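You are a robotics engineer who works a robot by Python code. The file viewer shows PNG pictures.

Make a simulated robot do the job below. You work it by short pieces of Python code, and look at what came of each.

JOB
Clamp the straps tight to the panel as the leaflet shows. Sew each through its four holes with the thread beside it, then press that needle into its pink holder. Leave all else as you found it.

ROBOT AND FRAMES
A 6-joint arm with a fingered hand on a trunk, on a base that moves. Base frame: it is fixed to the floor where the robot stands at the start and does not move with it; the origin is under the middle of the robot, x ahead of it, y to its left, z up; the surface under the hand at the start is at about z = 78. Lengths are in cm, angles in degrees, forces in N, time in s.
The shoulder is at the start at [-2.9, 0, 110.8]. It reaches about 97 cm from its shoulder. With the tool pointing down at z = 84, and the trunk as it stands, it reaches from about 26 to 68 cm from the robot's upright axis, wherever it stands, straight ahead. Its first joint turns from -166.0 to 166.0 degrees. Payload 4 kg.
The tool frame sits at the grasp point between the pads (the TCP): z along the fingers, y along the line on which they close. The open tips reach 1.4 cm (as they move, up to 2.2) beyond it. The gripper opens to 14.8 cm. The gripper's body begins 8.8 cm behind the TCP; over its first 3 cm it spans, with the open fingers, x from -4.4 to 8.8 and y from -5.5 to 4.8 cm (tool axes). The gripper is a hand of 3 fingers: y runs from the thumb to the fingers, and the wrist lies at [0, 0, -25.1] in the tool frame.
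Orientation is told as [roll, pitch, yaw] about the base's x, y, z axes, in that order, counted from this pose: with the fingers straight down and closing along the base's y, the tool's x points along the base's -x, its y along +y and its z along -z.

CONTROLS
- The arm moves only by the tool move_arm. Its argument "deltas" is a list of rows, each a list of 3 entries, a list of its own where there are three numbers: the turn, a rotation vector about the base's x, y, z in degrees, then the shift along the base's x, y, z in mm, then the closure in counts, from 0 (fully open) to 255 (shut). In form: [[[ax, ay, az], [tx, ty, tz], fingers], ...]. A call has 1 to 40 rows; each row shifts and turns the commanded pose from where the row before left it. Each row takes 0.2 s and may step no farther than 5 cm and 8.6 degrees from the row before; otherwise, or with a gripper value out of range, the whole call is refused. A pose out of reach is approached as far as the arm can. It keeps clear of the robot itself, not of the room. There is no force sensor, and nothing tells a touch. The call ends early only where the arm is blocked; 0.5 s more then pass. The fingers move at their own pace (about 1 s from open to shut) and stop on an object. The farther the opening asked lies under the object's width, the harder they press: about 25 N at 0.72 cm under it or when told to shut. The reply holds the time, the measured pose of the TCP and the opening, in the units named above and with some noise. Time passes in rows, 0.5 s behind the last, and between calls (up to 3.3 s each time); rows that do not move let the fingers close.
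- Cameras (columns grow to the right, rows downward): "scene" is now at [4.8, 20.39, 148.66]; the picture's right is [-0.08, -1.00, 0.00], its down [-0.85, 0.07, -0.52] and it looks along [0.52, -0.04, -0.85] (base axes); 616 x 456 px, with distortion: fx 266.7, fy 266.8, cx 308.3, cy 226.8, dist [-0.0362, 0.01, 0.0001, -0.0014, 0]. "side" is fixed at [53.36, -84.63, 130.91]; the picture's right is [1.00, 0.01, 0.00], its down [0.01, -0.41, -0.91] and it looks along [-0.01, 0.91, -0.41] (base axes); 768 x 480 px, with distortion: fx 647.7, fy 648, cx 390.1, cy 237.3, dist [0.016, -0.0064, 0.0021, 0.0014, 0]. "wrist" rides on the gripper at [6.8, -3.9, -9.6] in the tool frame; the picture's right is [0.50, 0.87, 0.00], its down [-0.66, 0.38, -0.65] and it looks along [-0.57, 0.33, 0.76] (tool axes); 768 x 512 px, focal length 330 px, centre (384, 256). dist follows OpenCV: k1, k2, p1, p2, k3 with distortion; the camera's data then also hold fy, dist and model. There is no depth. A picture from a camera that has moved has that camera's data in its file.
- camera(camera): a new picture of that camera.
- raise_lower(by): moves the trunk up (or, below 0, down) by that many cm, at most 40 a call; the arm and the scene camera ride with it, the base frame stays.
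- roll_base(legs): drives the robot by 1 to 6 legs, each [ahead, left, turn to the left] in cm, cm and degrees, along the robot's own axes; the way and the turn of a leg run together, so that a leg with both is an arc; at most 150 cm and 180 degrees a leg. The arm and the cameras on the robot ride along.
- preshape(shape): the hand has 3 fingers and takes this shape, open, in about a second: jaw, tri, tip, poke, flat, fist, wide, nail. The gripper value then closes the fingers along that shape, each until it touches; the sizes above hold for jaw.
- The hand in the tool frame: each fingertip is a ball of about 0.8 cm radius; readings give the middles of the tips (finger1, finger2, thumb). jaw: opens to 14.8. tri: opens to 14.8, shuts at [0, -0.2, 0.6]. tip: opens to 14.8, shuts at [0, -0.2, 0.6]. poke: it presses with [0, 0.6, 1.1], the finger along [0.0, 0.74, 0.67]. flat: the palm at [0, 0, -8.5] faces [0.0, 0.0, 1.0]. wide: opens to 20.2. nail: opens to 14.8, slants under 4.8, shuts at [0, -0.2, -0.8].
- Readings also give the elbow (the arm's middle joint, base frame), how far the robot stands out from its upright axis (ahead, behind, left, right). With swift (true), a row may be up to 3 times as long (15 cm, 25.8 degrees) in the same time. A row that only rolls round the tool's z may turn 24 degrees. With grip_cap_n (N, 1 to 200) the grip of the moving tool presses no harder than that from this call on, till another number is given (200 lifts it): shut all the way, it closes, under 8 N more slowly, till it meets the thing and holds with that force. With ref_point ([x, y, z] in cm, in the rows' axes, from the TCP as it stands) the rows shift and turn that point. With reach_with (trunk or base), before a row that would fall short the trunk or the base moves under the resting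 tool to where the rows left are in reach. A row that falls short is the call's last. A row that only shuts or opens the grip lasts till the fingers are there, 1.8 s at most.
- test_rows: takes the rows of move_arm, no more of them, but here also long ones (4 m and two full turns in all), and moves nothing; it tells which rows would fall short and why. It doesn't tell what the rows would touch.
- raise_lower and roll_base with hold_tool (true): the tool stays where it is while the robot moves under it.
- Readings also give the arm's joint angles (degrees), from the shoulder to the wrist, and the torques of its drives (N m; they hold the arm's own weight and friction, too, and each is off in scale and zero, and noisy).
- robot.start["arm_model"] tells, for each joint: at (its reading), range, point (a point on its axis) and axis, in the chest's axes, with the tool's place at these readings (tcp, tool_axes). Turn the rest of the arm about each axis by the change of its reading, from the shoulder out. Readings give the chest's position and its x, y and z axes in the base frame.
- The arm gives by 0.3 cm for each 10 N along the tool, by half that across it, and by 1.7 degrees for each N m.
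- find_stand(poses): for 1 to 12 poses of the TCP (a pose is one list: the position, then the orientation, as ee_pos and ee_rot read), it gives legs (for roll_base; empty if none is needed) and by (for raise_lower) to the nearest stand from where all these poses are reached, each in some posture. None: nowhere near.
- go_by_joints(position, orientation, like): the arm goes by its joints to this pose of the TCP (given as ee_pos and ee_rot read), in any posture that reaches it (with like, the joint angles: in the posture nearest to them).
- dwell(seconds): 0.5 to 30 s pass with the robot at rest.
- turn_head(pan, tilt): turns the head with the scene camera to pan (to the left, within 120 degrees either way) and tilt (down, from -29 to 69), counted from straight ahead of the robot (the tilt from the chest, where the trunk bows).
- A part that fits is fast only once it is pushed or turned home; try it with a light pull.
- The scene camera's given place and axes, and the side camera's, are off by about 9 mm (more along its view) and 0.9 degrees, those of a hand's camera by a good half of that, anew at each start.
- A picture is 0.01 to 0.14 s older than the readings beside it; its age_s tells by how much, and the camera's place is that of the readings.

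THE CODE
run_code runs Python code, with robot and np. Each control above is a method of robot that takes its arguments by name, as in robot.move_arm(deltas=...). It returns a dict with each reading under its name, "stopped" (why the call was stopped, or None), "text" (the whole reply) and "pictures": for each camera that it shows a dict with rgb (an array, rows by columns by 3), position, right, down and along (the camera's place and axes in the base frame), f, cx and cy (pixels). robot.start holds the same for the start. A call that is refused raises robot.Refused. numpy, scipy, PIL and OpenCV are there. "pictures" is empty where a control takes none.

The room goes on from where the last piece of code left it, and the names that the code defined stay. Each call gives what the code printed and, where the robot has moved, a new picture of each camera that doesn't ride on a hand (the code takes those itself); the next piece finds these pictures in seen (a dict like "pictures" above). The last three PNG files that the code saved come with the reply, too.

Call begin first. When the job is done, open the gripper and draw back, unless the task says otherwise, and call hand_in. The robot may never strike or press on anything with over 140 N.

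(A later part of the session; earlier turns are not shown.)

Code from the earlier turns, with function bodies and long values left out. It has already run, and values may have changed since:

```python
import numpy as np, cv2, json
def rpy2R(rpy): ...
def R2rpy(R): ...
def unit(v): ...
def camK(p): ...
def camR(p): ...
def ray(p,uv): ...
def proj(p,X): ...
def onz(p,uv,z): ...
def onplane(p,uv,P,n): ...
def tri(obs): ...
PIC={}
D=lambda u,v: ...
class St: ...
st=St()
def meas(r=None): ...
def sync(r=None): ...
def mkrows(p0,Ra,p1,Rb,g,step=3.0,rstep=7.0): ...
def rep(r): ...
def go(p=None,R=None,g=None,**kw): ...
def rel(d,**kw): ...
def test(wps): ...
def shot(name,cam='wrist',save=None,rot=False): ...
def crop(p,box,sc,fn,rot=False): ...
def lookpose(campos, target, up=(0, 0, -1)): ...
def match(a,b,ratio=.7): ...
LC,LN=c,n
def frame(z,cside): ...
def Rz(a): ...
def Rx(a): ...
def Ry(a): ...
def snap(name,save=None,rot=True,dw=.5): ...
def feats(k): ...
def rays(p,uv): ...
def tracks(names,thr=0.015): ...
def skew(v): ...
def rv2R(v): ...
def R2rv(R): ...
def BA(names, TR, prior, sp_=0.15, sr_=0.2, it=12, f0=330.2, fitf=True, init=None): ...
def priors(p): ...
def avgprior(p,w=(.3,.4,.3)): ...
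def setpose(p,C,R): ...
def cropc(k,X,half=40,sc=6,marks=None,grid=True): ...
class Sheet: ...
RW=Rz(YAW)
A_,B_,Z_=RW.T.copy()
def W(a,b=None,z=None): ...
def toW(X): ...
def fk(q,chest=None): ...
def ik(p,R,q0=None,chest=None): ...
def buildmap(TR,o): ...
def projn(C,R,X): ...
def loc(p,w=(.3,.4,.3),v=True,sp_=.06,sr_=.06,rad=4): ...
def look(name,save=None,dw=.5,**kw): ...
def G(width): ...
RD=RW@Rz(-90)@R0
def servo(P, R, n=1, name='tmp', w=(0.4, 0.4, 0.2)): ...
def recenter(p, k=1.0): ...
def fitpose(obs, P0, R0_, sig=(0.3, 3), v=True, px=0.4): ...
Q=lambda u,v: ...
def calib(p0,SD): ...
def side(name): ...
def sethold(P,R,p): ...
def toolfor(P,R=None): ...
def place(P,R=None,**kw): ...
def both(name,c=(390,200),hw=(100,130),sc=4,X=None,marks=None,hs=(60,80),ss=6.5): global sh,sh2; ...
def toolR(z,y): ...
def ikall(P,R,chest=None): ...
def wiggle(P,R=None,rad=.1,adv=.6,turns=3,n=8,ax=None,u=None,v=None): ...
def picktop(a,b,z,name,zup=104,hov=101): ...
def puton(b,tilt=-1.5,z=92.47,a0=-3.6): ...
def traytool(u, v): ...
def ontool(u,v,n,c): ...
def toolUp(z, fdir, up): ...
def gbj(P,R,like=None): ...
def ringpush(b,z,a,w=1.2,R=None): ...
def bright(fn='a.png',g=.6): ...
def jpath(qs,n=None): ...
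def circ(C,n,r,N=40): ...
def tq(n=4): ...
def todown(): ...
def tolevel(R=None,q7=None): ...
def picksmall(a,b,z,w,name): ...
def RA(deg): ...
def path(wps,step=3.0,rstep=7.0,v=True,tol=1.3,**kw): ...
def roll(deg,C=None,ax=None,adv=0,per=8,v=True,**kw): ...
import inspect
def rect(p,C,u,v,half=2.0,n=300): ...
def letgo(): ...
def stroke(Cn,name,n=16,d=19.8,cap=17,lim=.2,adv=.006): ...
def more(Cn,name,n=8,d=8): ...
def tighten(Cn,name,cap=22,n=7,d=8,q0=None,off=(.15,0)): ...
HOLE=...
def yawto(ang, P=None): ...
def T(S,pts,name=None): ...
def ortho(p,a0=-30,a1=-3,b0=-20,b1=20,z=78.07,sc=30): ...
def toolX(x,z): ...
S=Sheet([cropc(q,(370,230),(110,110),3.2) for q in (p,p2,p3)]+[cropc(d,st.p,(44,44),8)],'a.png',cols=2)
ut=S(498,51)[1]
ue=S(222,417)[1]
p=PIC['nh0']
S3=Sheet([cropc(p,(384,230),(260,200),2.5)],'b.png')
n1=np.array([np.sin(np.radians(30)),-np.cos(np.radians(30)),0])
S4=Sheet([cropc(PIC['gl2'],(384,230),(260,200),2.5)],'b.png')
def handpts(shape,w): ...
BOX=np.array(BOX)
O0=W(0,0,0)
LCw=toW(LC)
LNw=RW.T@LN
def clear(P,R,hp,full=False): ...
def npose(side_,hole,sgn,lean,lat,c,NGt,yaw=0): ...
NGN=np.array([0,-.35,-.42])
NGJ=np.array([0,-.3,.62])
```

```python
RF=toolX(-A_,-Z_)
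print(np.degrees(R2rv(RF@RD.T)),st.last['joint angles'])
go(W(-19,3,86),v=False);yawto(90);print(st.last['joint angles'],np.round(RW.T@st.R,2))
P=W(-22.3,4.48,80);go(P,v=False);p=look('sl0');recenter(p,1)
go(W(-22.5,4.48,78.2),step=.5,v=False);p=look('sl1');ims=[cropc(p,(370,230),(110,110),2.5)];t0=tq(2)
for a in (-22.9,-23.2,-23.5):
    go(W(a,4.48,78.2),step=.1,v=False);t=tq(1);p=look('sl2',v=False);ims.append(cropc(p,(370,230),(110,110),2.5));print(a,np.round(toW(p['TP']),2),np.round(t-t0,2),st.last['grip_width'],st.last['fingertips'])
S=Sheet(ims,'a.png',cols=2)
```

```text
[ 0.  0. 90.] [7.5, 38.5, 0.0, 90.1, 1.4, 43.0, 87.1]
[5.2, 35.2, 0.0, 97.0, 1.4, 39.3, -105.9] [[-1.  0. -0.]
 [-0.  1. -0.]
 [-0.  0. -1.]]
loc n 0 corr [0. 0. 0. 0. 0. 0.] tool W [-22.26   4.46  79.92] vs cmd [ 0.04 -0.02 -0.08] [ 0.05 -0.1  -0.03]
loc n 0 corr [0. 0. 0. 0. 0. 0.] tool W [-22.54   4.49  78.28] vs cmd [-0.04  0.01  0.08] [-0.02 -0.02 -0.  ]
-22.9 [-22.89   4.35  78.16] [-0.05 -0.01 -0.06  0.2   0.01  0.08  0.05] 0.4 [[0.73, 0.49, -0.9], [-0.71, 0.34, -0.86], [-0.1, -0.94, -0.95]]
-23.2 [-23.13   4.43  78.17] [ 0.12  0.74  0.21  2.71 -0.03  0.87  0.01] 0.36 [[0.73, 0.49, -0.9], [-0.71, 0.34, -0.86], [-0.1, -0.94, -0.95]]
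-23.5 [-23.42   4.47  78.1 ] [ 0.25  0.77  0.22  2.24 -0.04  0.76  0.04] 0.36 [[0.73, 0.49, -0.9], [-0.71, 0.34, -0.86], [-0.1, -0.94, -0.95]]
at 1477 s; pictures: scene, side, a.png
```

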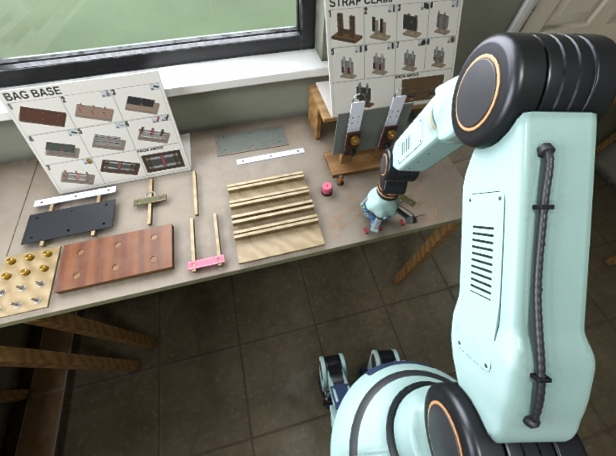

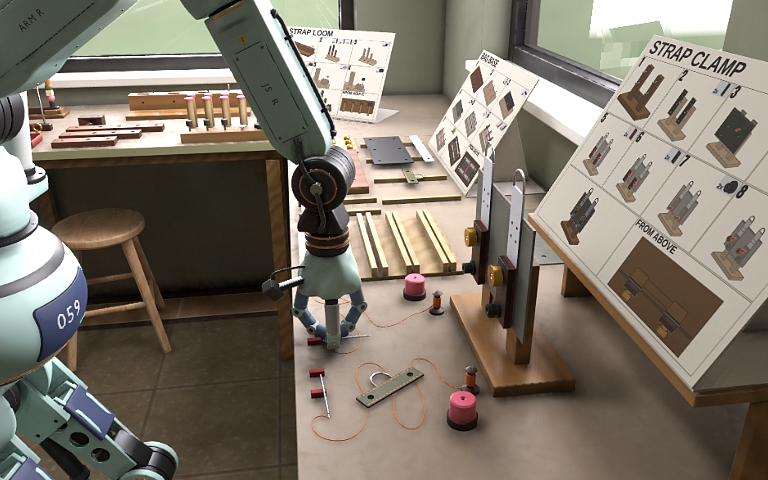

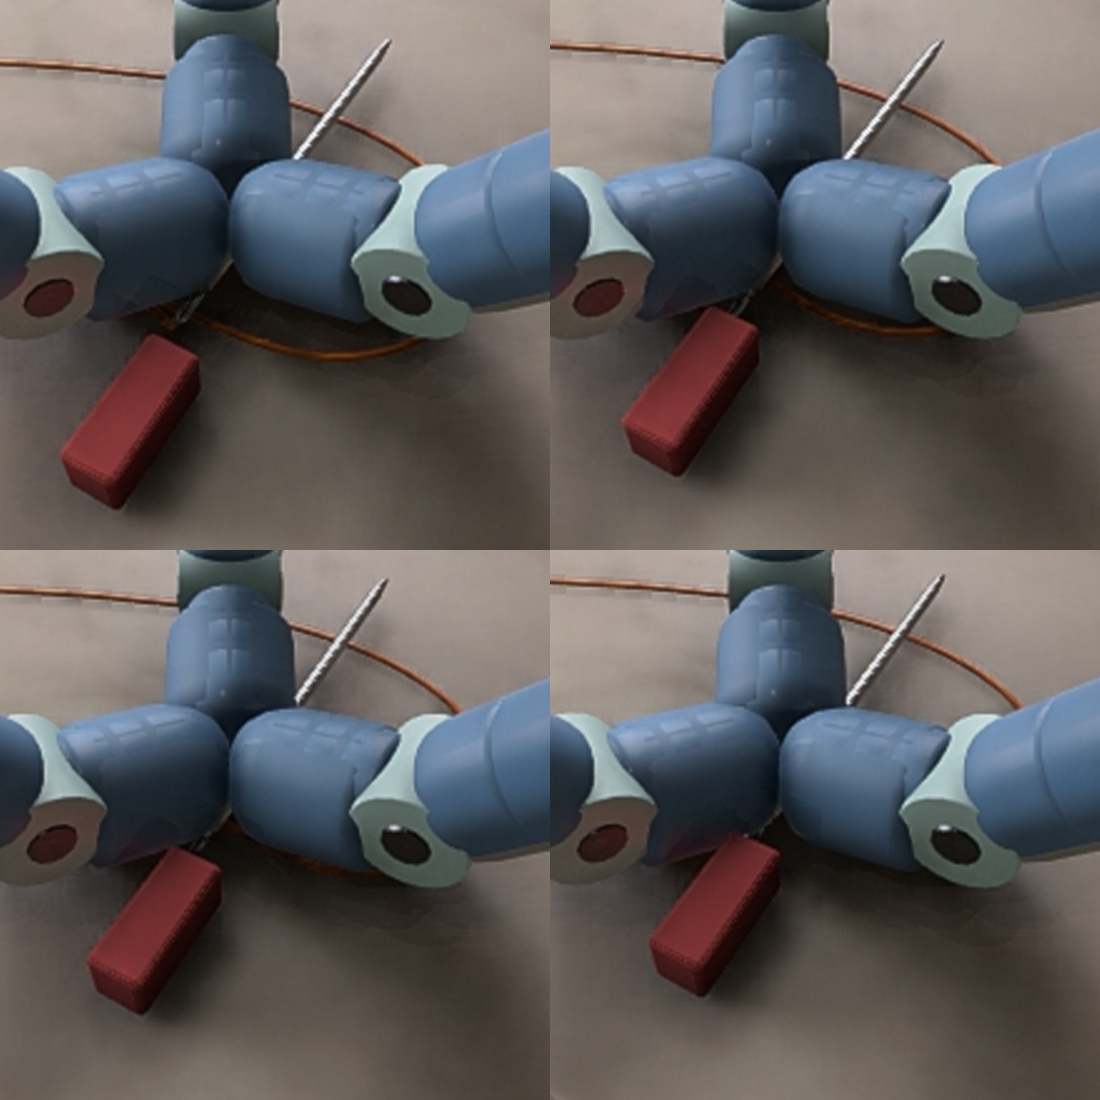

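```python
go(W(-23.72,4.48,78.2),step=.1,v=False);t=tq(1);print(np.round(t-t0,2))
path([(W(-22.5,4.48,78.3),None),(W(-21,4.5,84),None)],step=.5,v=False)
p=look('sl3');print(st.last['grip_width'],st.last['fingertips']);d=side('sl3s')
S=Sheet([cropc(p,(365,240),(80,80),5),cropc(d,st.p,(50,50),8)],'a.png')
```

```text
[ 0.12  0.62 -0.25  2.41 -0.03  0.7   0.02]
loc n 0 corr [0. 0. 0. 0. 0. 0.] tool W [-21.06   4.46  84.02] vs cmd [-0.06 -0.04  0.02] [-0.02  0.01 -0.06]
0.35 [[0.73, 0.49, -0.9], [-0.71, 0.34, -0.86], [-0.1, -0.94, -0.95]]
at 1483 s; pictures: scene, side, a.png
```

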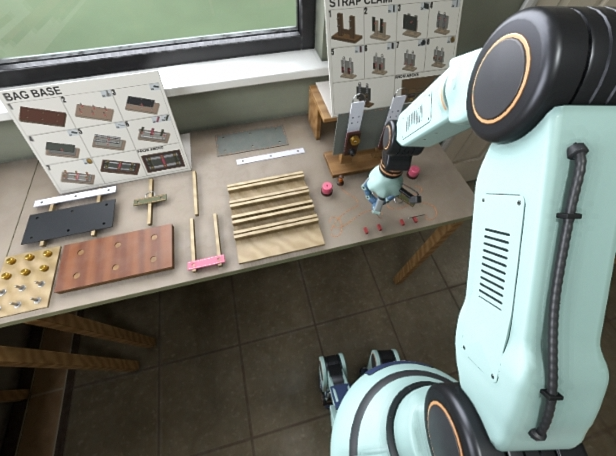

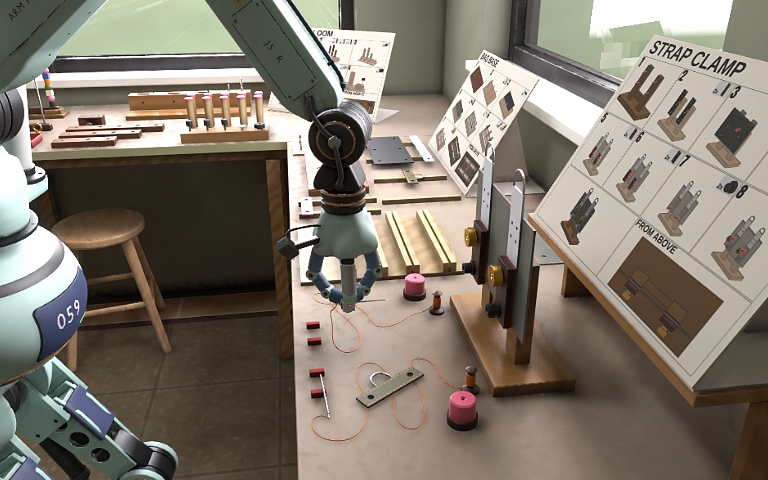

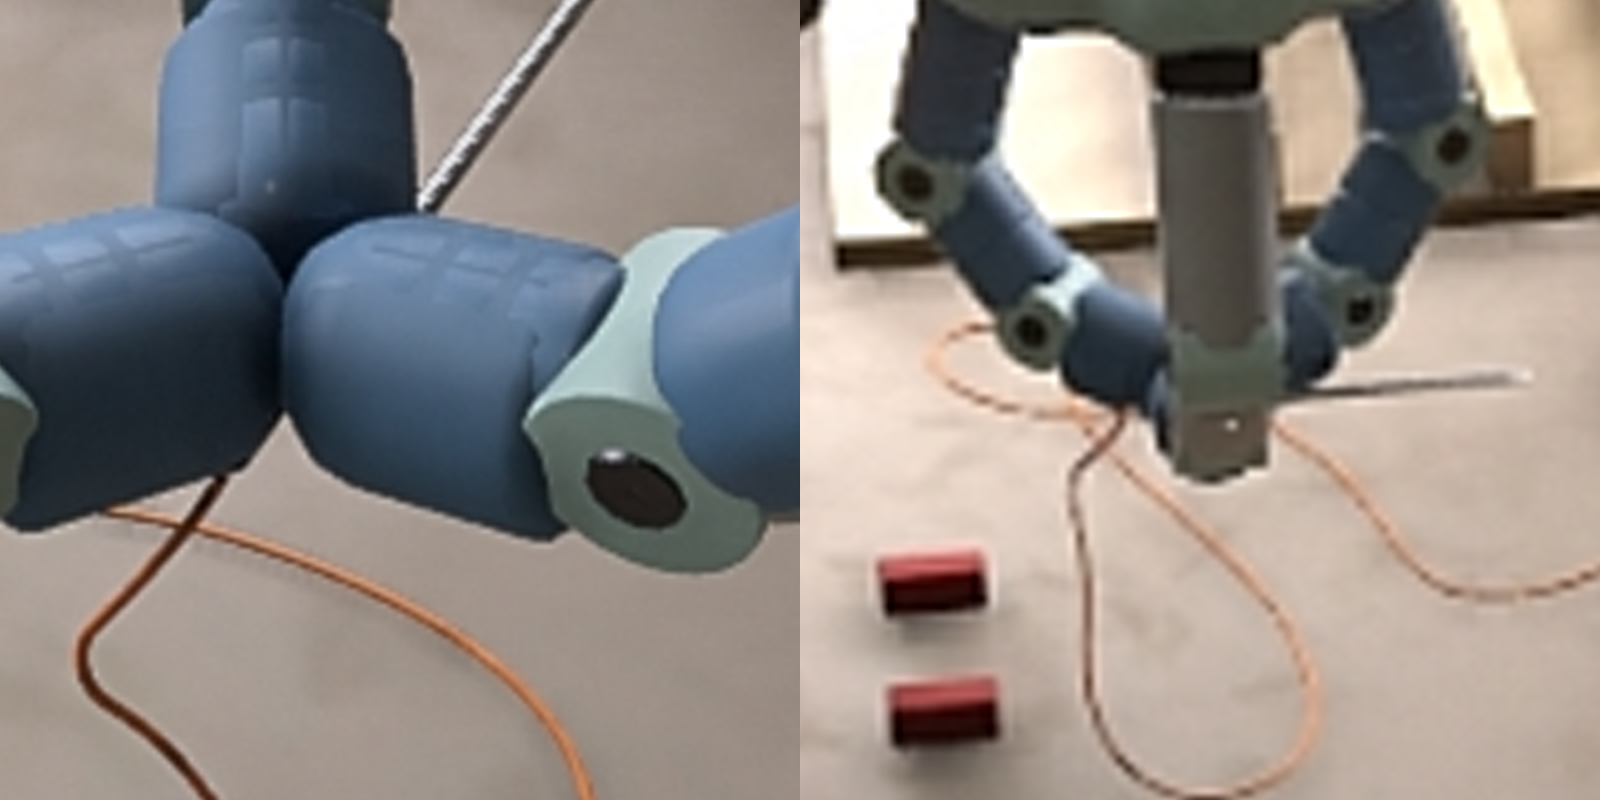

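```python
hpN=handpts('nail',.4);hpNo=handpts('nail',1.7)
TILT=[(l,y) for l in range(-12,15,2) for y in range(-12,13,3) if np.hypot(l,y)<=14.1]
def besttilt(side_,hole,sgn,lat,c,hp,NGt=NGN,T=TILT):
    v=[(clear(*npose(side_,hole,sgn,l,lat,c,NGt,y),hp),l,y) for l,y in T];return max(v)
for side_,hn,sgn,cs in ((-1,'lo',1,(4.0,4.2,4.4)),(-1,'li',1,(4.0,4.2,4.4)),(1,'ui',1,(3.4,3.7,5,6.3)),(1,'uo',1,(3.6,3.9,5,6.3)),(1,'lo',-1,(4.3,4.7,5.2,5.9)),(1,'li',-1,(4.3,4.7,5.2,5.9)),(1,'lo',1,(4.3,4.7,5.2,5.9)),(1,'li',1,(4.3,4.7,5.2,5.9)),(-1,'ui',-1,(3.8,4.2,4.7)),(-1,'uo',-1,(3.8,4.2,4.7))):
    res=[]
    for lat in range(-60,61,10):
        v=[besttilt(side_,HOLE['L'][hn],sgn,lat,c,hpN) for c in cs];res.append((np.mean([min(x[0],.5) for x in v])+min(x[0] for x in v),lat,[(round(float(a),2),b,c) for a,b,c in v]))
    res.sort(reverse=True);print(side_,hn,sgn,cs)
    for r_ in res[:2]:print('   ',r_[1:])
```

```text
-1 lo 1 (4.0, 4.2, 4.4)
    (-10, [(-0.0, 10, 9), (0.17, 10, 9), (0.34, 10, 9)])
    (50, [(-0.07, 10, 9), (0.12, 10, 9), (0.31, 10, 9)])
-1 li 1 (4.0, 4.2, 4.4)
    (50, [(-0.08, 10, 9), (0.12, 10, 9), (0.31, 10, 9)])
    (60, [(-0.08, 10, 9), (0.12, 10, 9), (0.31, 10, 9)])
1 ui 1 (3.4, 3.7, 5, 6.3)
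    (10, [(0.22, 6, 12), (0.48, 6, 12), (1.25, 4, 12), (1.68, -6, 12)])
    (0, [(0.1, 10, 9), (0.37, 10, 9), (1.35, 2, 12), (1.83, -6, 6)])
1 uo 1 (3.6, 3.9, 5, 6.3)
    (-10, [(0.07, 6, 12), (0.3, 10, 9), (1.04, 4, 12), (1.63, -6, 12)])
    (60, [(0.04, 10, 9), (0.27, 10, 9), (1.07, 10, 6), (1.52, -10, 9)])
1 lo -1 (4.3, 4.7, 5.2, 5.9)
    (-30, [(0.48, 10, -9), (0.64, 4, -12), (0.78, 0, -12), (1.09, -6, -9)])
    (-20, [(0.38, 10, -9), (0.55, 4, -12), (0.79, 0, -12), (1.0, -4, -6)])
1 li -1 (4.3, 4.7, 5.2, 5.9)
    (-20, [(0.38, 10, -9), (0.55, 4, -12), (0.79, 0, -12), (1.13, -6, -12)])
    (-10, [(0.25, 10, -9), (0.5, 6, -12), (0.69, 0, -12), (0.97, -4, -9)])
1 lo 1 (4.3, 4.7, 5.2, 5.9)
    (40, [(0.51, 10, 9), (0.65, 6, 9), (0.79, -2, 12), (1.05, -6, 9)])
    (50, [(0.5, 10, 9), (0.59, 8, 6), (0.73, 0, 9), (1.02, 0, 0)])
1 li 1 (4.3, 4.7, 5.2, 5.9)
    (40, [(0.42, 6, 12), (0.65, 4, 12), (0.79, -2, 12), (1.06, -6, 9)])
    (50, [(0.42, 6, 12), (0.53, 2, 12), (0.73, 0, 9), (0.94, -2, 3)])
-1 ui -1 (3.8, 4.2, 4.7)
    (0, [(0.46, 10, -9), (0.78, 10, -9), (1.2, 10, -9)])
    (10, [(0.3, 12, -6), (0.53, 12, -6), (0.79, 12, -6)])
-1 uo -1 (3.8, 4.2, 4.7)
    (-20, [(-0.11, 10, -9), (0.21, 10, -9), (0.65, 10, -9)])
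    (-10, [(-0.12, 10, -9), (0.06, 10, -9), (0.42, 10, -9)])
at 1483 s; pictures: none, as the robot has not moved
```

```python
path([(W(-18,6,92),None),(W(-15,7,99),None)],step=1.5,v=False)
poses=[npose(-1,HOLE['L']['lo'],1,8,-10,4.3,NGN,7),npose(1,HOLE['L']['lo'],-1,10,-30,4.3,NGN,-9),npose(1,HOLE['L']['lo'],-1,0,-30,5.9,NGN,-9),npose(1,HOLE['L']['ui'],1,6,10,3.4,NGN,9),npose(1,HOLE['L']['ui'],1,0,10,6.3,NGN,0),npose(1,HOLE['R']['li'],-1,10,-30,4.3,NGN,-9),npose(1,HOLE['R']['uo'],1,6,10,3.4,NGN,9)]
for P,R in poses:
    r=robot.find_stand(poses=[[float(x) for x in np.r_[P,R2rpy(R)]]]);print(np.round(toW(P),1),np.round(toW(P-R[:,2]*25.1),1),r['text'].replace('\n',' ')[:200])
r=robot.find_stand(poses=[[float(x) for x in np.r_[P,R2rpy(R)]] for P,R in poses]);print(r['text'])
```

```text
[-5.   7.  96.3] [ -8.5   2.7 120.8] legs: [[7.5, 0.0, 0.0]] by: 0.0
[ 4.3  7.3 96.1] [  8.6  -5.  117.6] legs: [[30.0, 0.0, 0.0]] by: 0.0
[ 6.   6.7 96.7] [  6.   -5.9 118.5] legs: [[22.5, -7.5, 0.0]] by: 0.0
[ 3.4  5.4 98.4] [  6.1   9.7 122.9] legs: [[22.5, 0.0, 0.0]] by: 0.0
[ 6.4  4.9 98.9] [  6.4   9.2 123.6] legs: [[22.5, 0.0, 0.0]] by: 0.0
[ 4.3 -4.8 96.1] [  8.6 -17.2 117.6] legs: [[30.0, 0.0, 0.0]] by: 0.0
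[ 3.4 -6.7 98.4] [  6.1  -2.4 122.9] legs: [[22.5, 0.0, 0.0]] by: 0.0
legs: [[30.0, 0.0, 0.0]]
by: 0.0
at 1486 s; pictures: scene, side
```

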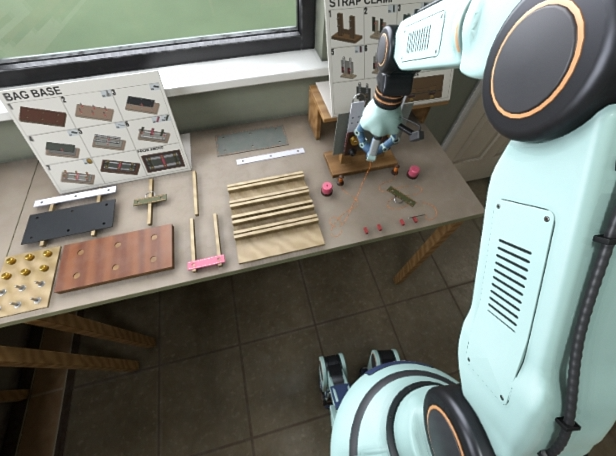

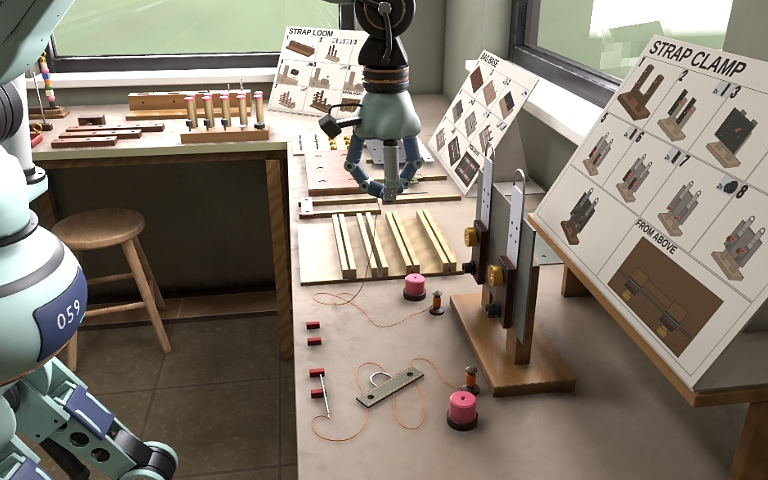

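```python
print([ (j.get('range')) for j in robot.start['arm_model']['joints']] if 'joints' in robot.start['arm_model'] else robot.start['arm_model'])
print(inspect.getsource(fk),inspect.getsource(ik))
cp,ca=np.array(st.last['chest position']),st.last['chest axes']
for dx,dz in ((17,0),(20,0),(17,5),(20,5),(23,5)):
    print('base',dx-2.2,'trunk',dz)
    for P,R in poses:
        qs=[q for q in ikall(P,R,(cp+[dx,0,dz],ca)) if abs(q[4])<90 and q[5]>0];print('   ',[np.round(q) for q in qs])
```

```text
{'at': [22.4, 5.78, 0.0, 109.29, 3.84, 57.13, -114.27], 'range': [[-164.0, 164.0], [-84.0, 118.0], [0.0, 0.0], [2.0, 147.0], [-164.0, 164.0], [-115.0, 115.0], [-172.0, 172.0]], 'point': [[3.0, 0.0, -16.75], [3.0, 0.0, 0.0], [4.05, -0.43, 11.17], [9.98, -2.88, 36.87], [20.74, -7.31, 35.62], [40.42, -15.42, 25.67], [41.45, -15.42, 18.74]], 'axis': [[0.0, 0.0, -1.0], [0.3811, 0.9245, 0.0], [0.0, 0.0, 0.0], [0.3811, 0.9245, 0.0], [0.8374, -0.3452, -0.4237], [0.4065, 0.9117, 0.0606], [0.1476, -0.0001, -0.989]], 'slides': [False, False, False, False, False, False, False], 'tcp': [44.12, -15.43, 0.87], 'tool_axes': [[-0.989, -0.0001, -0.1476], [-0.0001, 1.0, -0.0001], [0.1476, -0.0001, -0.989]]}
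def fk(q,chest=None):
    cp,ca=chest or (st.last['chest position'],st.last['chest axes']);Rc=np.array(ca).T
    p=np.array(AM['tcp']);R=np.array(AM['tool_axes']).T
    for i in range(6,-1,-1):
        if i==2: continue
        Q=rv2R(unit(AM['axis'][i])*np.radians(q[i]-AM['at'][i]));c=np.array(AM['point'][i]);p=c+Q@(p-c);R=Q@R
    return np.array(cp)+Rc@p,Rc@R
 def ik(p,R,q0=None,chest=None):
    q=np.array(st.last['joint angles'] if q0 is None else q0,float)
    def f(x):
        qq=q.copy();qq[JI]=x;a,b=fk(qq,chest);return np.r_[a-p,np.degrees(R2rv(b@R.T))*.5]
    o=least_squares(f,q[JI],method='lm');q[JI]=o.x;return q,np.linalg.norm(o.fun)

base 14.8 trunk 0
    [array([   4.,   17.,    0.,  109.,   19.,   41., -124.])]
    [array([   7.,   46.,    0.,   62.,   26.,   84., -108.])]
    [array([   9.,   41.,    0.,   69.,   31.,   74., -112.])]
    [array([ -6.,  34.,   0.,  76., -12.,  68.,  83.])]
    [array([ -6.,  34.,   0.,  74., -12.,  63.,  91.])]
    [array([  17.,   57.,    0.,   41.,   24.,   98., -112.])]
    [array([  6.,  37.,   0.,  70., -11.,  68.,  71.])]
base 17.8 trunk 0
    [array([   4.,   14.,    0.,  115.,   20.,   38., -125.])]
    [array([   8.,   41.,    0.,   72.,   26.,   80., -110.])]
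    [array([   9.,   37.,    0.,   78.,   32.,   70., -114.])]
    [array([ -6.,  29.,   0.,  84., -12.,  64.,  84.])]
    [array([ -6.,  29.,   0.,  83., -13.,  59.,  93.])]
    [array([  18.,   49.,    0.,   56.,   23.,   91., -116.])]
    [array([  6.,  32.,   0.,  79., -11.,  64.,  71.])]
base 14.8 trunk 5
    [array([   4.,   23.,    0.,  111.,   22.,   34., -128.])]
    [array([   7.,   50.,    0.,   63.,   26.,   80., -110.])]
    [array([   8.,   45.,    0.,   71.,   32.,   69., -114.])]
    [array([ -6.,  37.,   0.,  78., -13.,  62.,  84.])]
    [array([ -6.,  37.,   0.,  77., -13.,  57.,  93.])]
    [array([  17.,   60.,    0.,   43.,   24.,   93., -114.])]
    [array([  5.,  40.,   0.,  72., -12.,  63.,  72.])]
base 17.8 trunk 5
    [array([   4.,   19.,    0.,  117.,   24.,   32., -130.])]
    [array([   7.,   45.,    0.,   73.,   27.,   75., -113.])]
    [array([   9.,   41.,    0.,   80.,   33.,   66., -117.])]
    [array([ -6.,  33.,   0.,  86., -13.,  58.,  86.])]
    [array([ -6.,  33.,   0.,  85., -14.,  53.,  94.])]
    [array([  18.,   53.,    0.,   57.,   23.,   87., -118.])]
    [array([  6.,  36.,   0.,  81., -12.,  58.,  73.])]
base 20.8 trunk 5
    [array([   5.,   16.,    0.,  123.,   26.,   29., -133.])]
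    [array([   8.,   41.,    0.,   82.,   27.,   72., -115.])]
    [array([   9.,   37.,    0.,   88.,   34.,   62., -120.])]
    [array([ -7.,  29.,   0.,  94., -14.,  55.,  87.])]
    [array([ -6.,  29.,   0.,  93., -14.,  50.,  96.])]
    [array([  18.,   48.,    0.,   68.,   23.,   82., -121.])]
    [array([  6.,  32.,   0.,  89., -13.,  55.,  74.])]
at 1486 s; pictures: none, as the robot has not moved
```

```python
go(W(-12,7,100),v=False)
r=robot.roll_base(legs=[[18,0,0]],hold_tool=True);st.last=r;print(r['text']);sync()
go(W(-11,7,98),RF)
p=look('i1a');recenter(p,1);d=side('i1as')
def ntview(p,d,X):
    return Sheet([cropc(p,X,(25,25),12,marks=[X]),cropc(d,X,(15,15),20,marks=[X])],'a.png')
st.nt=np.array([-5.85,-.45,-.42])
S=ntview(p,d,p['TP']+p['TR']@st.nt)
```

```text
t: 1490.8
ee_pos: [54.67, 0.23, 100.05]
ee_rot: [0.2, -0.2, 9.3]
grip_width: 0.35
shape: nail
fingertips: [[0.73, 0.49, -0.9], [-0.71, 0.34, -0.86], [-0.1, -0.94, -0.95]]
joint angles: [-0.6, 6.9, 0.0, 117.7, 0.0, 46.8, -99.1]
joint torques: [-0.09, -10.53, 0.48, -8.68, -0.23, 0.09, -0.11]
elbow: [26.84, 0.22, 145.84]
trunk travel left (down, up): [-25.9, 5.8]
robot x, y, heading: [16.08, -0.3, -0.0]
stands out: [44.1, 28.8, 34.0, 26.0]
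chest position: [10.28, -0.02, 111.2]
chest axes: [[0.989, -0.003, -0.1478], [0.0031, 1.0, 0.0], [0.1478, -0.0005, 0.989]]
head pan, tilt: [-4.6, 58.6]
t1492 pos [55.57  0.63 97.94] rot [ 0.2 -0.2  9.3] err [-0.01  0.1  -0.06] [ 0.23 -0.16 -0.25] w 0.35 q [-1.0, 10.2, 0.0, 116.9, -0.1, 44.4, -98.6] 
loc n 4 corr [ 0.03 -0.04  0.   -0.02 -0.02  0.  ] tool W [-10.98   7.03  97.96] vs cmd [ 0.02  0.03 -0.04] [ 0.11 -0.15 -0.17]
at 1492 s; pictures: scene, side, a.png
```

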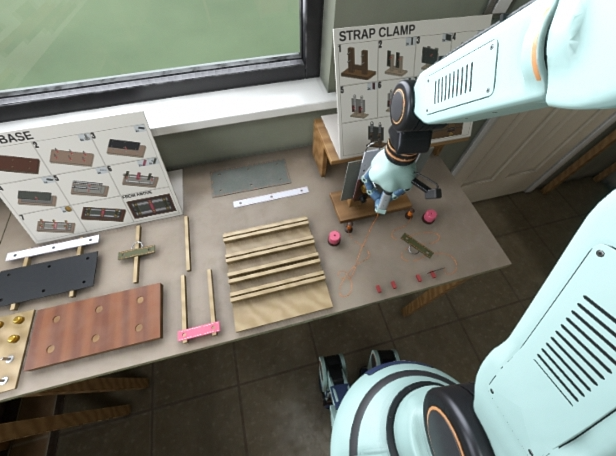

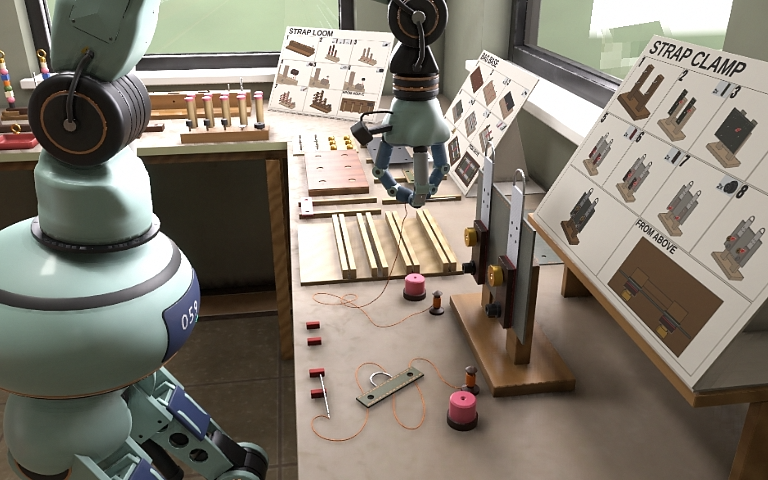

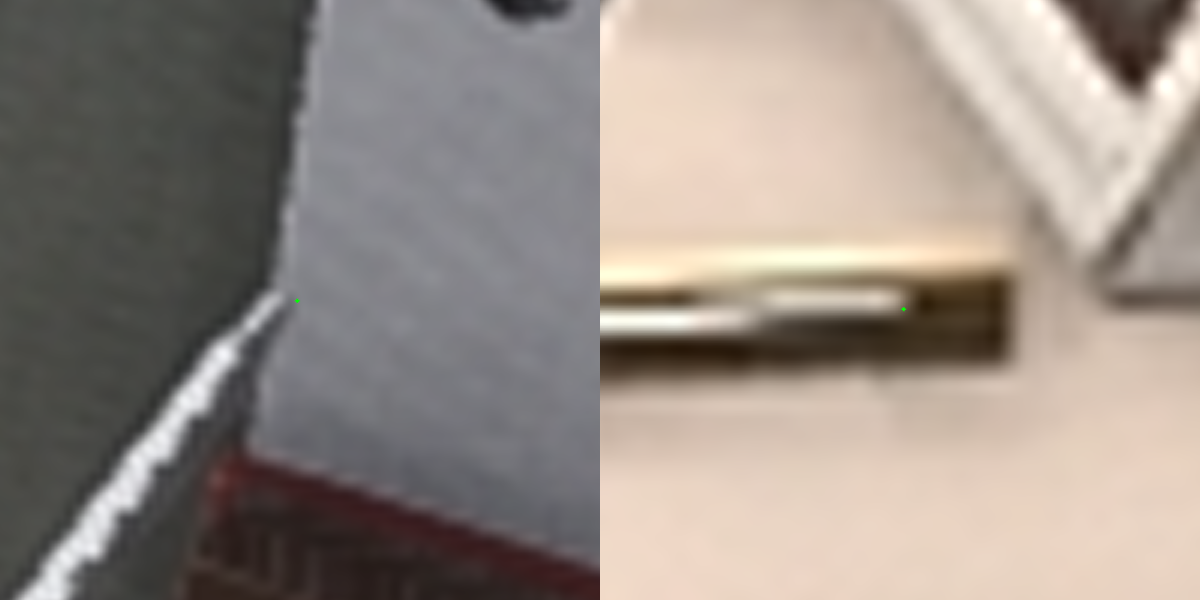

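```python
def settip(S,cw,cs=None,x=None):
    p,uv=S(*cw)
    if cs is not None:
        X,e=tri([S(*cw),S(*cs)]);t=p['TR'].T@(X-p['TP']);print('tri',np.round(t,2),e)
        o,dd=traytool(*uv);t=o+dd*np.dot(t-o,dd)
    else: t=ontool(*uv,[1,0,0],x)
    st.nt=t;print('tip',np.round(t,2))
st.ng=np.array([0,-.38,-.42])
def hpose(side_,hole,lean,lat,depth,yaw=0,du=(0,0)):
    """tool pose with the tip `depth` past the near face (negative: in front of it)"""
    out=side_*A_;up=np.cos(np.radians(lat))*Z_+np.sin(np.radians(lat))*B_;sd=np.cross(up,out)
    l=np.radians(lean);n=unit(out*np.cos(l)-up*np.sin(l)+sd*np.tan(np.radians(yaw)));u=unit(up*np.cos(l)+out*np.sin(l))
    ax=unit(st.ng-st.nt)                     # from the tip toward the eye, in the tool frame
    Rn=toolX(ax,[0,0,1.]);R=toolX(n,-u)@Rn.T
    Hc=W(-.36,hole[0]+du[0],hole[1]+du[1]);T=Hc+n*(.46-depth)
    return T-R@st.nt,R
def holeview(name,side_,hole,half=32,sc=11):
    p=look(name);d=side(name+'s');H=W(-.82 if side_<0 else .1,*hole);T=p['TP']+p['TR']@st.nt
    print('tip W',np.round(toW(T),2),'hole',np.round(toW(H),2),st.last['grip_width'])
    global S
    S=Sheet([cropc(p,H,(half,half),sc,marks=[H,T]),cropc(d,H,(half/2,half/2),sc*2,marks=[H,T])],'a.png');return p
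settip(S,(283,290),(907,303))
h=HOLE['L']['lo']
P,R=hpose(-1,h,4,-10,-2.5,3);go(P,R,v=False);print(clear(P,R,hpN))
P,R=hpose(-1,h,4,-10,-.5,3);go(P,R,step=.5,v=False);print(clear(P,R,hpN))
p=holeview('i1b',-1,h)
```

```text
tri [-5.89 -0.37 -0.43] [array([-0. ,  0.2]), array([-0.,  0.])]
tip [-5.89 -0.38 -0.42]
3.4616077239925804
1.632957849193028
loc n 4 corr [ 0.01 -0.05 -0.02 -0.02 -0.   -0.  ] tool W [-7.18  7.25 96.54] vs cmd [-0.01  0.02  0.  ] [-0.18 -0.02  0.21]
tip W [-1.32  7.05 97.35] hole [-0.82  7.05 97.42] 0.35
at 1495 s; pictures: scene, side, a.png
```

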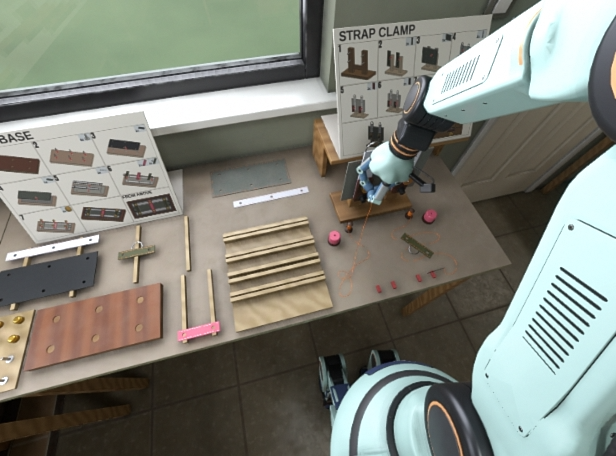

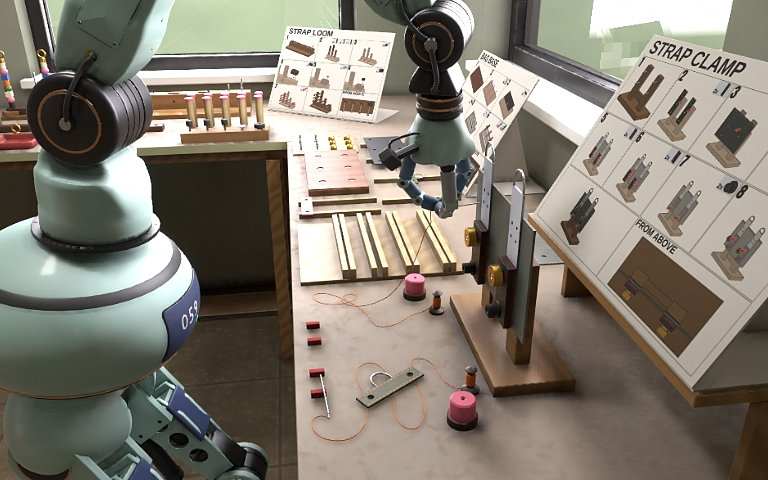

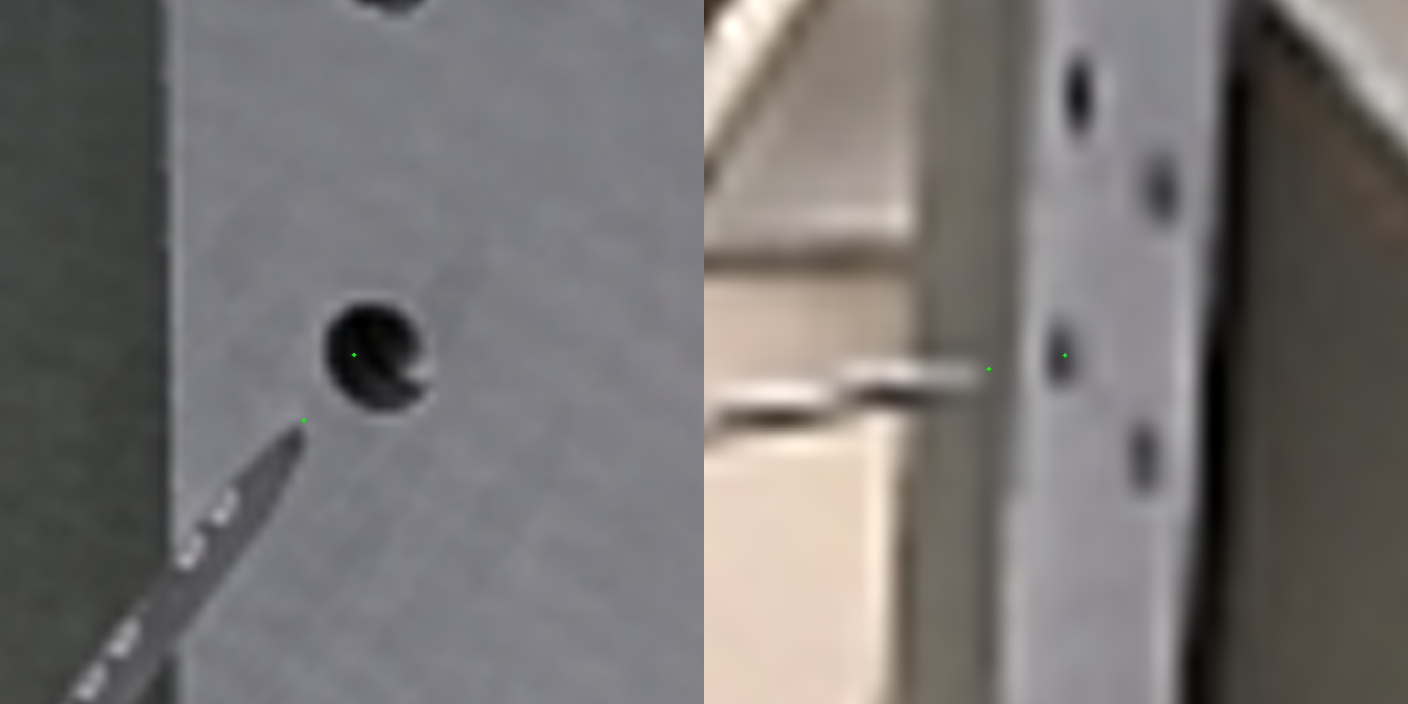

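```python
def corr(S,ch,ct,side_,hole):
    p,uv=S(*ch);H=toW(onplane(p,uv,W(-.82 if side_<0 else .1,0,0),A_))
    t=ontool(*S(*ct)[1],[1,0,0],st.nt[0]);st.nt=t
    off=(p['TP']+p['TR']@t)-(p['cp']+p['cR']@t)      # seen minus commanded
    du=np.array([H[1]-hole[0],H[2]-hole[1]])-(off@RW)[1:]
    print('hole seen',np.round(H,2),'tip',np.round(t,2),'du',np.round(du,2));return du
du=corr(S,(378,357),(303,426),-1,h)
go(*hpose(-1,h,4,-10,-.3,3,du),step=.2,v=False);t0=tq(2)
for dep,l,y in ((.2,4,3),(.6,5,4),(1.0,7,6)):
    P,R=hpose(-1,h,l,-10,dep,y,du);go(P,R,step=.15,v=False);t=tq(1);print(dep,np.round(t-t0,2),round(clear(P,R,hpN),2))
    if abs(t-t0)[5]>.45: break
p=holeview('i1c',-1,h,half=50,sc=7)
```

```text
hole seen [-0.82  6.94 97.43] tip [-5.89 -0.38 -0.39] du [-0.16  0.  ]
0.2 [ 0.12  0.03 -0.02 -0.13  0.03  0.03  0.03] 0.98
0.6 [ 0.24  0.07  0.06  0.01 -0.02 -0.02  0.02] 0.7
1.0 [ 0.2   0.23  0.13 -0.12 -0.03 -0.03  0.05] 0.53
loc n 5 corr [-0.02 -0.04 -0.03 -0.03  0.01  0.01] tool W [-5.73  6.92 96.29] vs cmd [-0.11  0.02 -0.05] [-0.29  0.23  0.06]
tip W [ 0.07  6.97 97.43] hole [-0.82  7.05 97.42] 0.07
at 1502 s; pictures: scene, side, a.png
```

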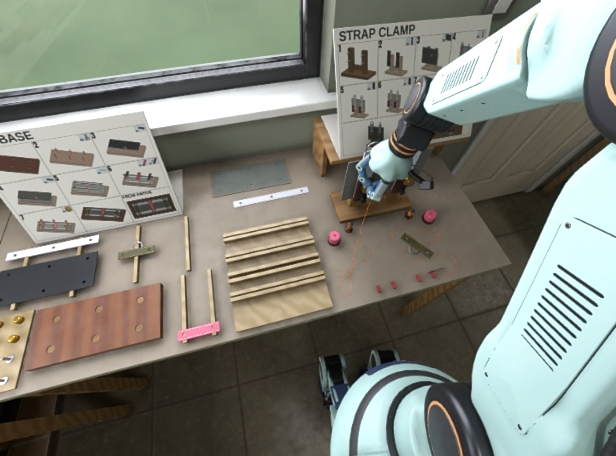

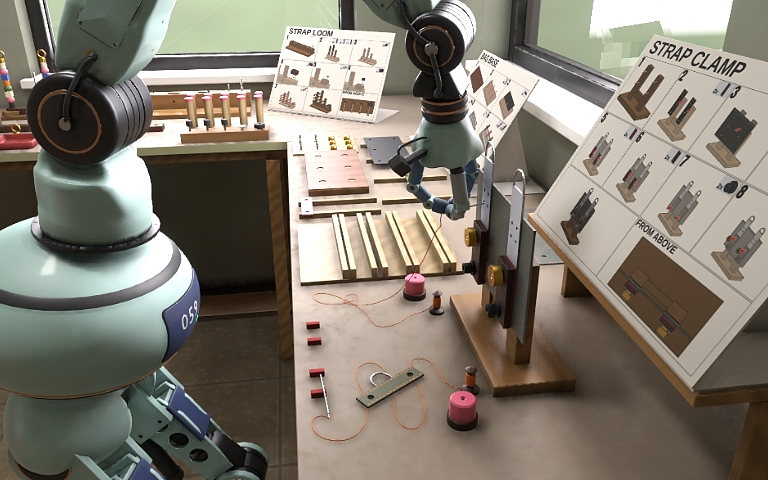

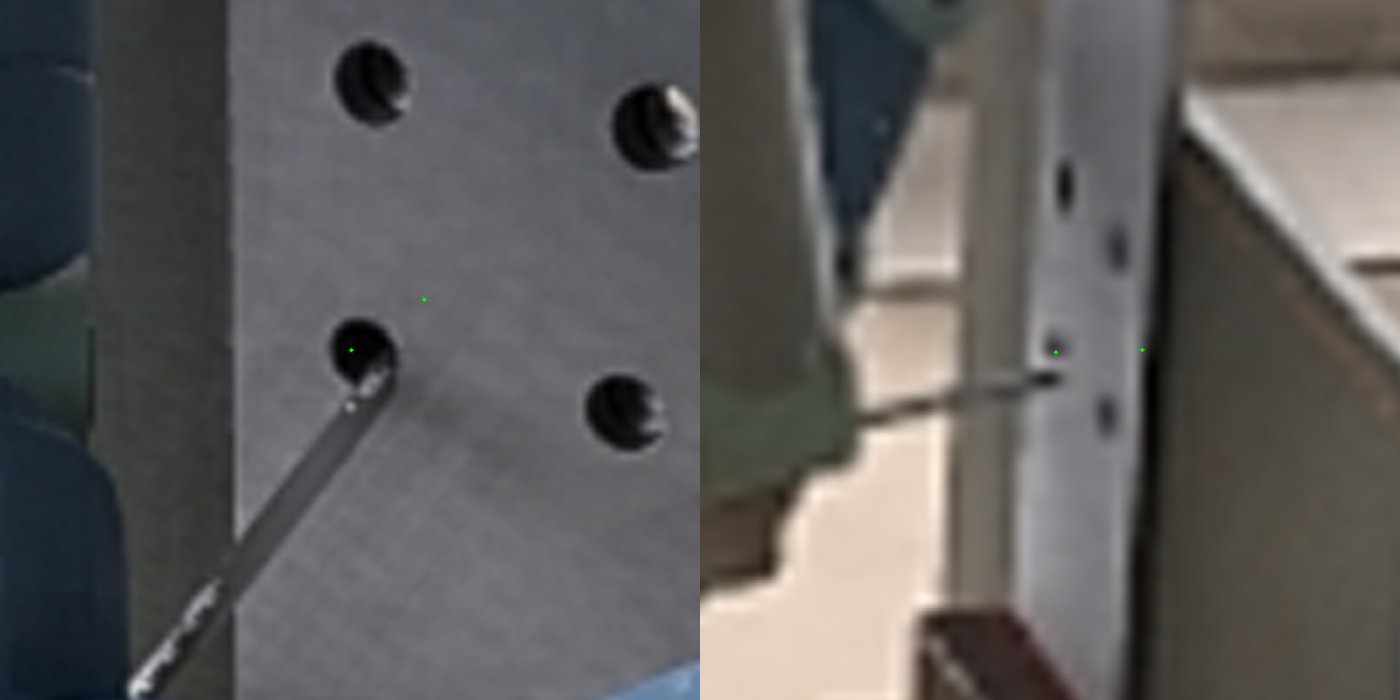

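```python
print(st.last['fingertips'])
p=look('i1d');d=side('i1ds');print(st.last['fingertips'],st.last['grip_width'])
S=Sheet([cropc(PIC['i1b'],(365,225),(100,100),4),cropc(p,(365,225),(100,100),4),cropc(PIC['i1bs'],st.p+A_*1.5,(40,40),10),cropc(d,st.p+A_*1.5,(40,40),10)],'a.png',cols=2)
```

```text
[[0.7, 0.4, -0.82], [-0.6, 0.33, -0.78], [-0.06, -0.95, -0.75]]
loc n 5 corr [-0.02 -0.03 -0.03 -0.03  0.01  0.01] tool W [-5.73  6.93 96.29] vs cmd [-0.11  0.03 -0.05] [-0.29  0.23  0.06]
[[0.7, 0.4, -0.82], [-0.6, 0.33, -0.78], [-0.06, -0.95, -0.75]] 0.07
at 1503 s; pictures: scene, side, a.png
```

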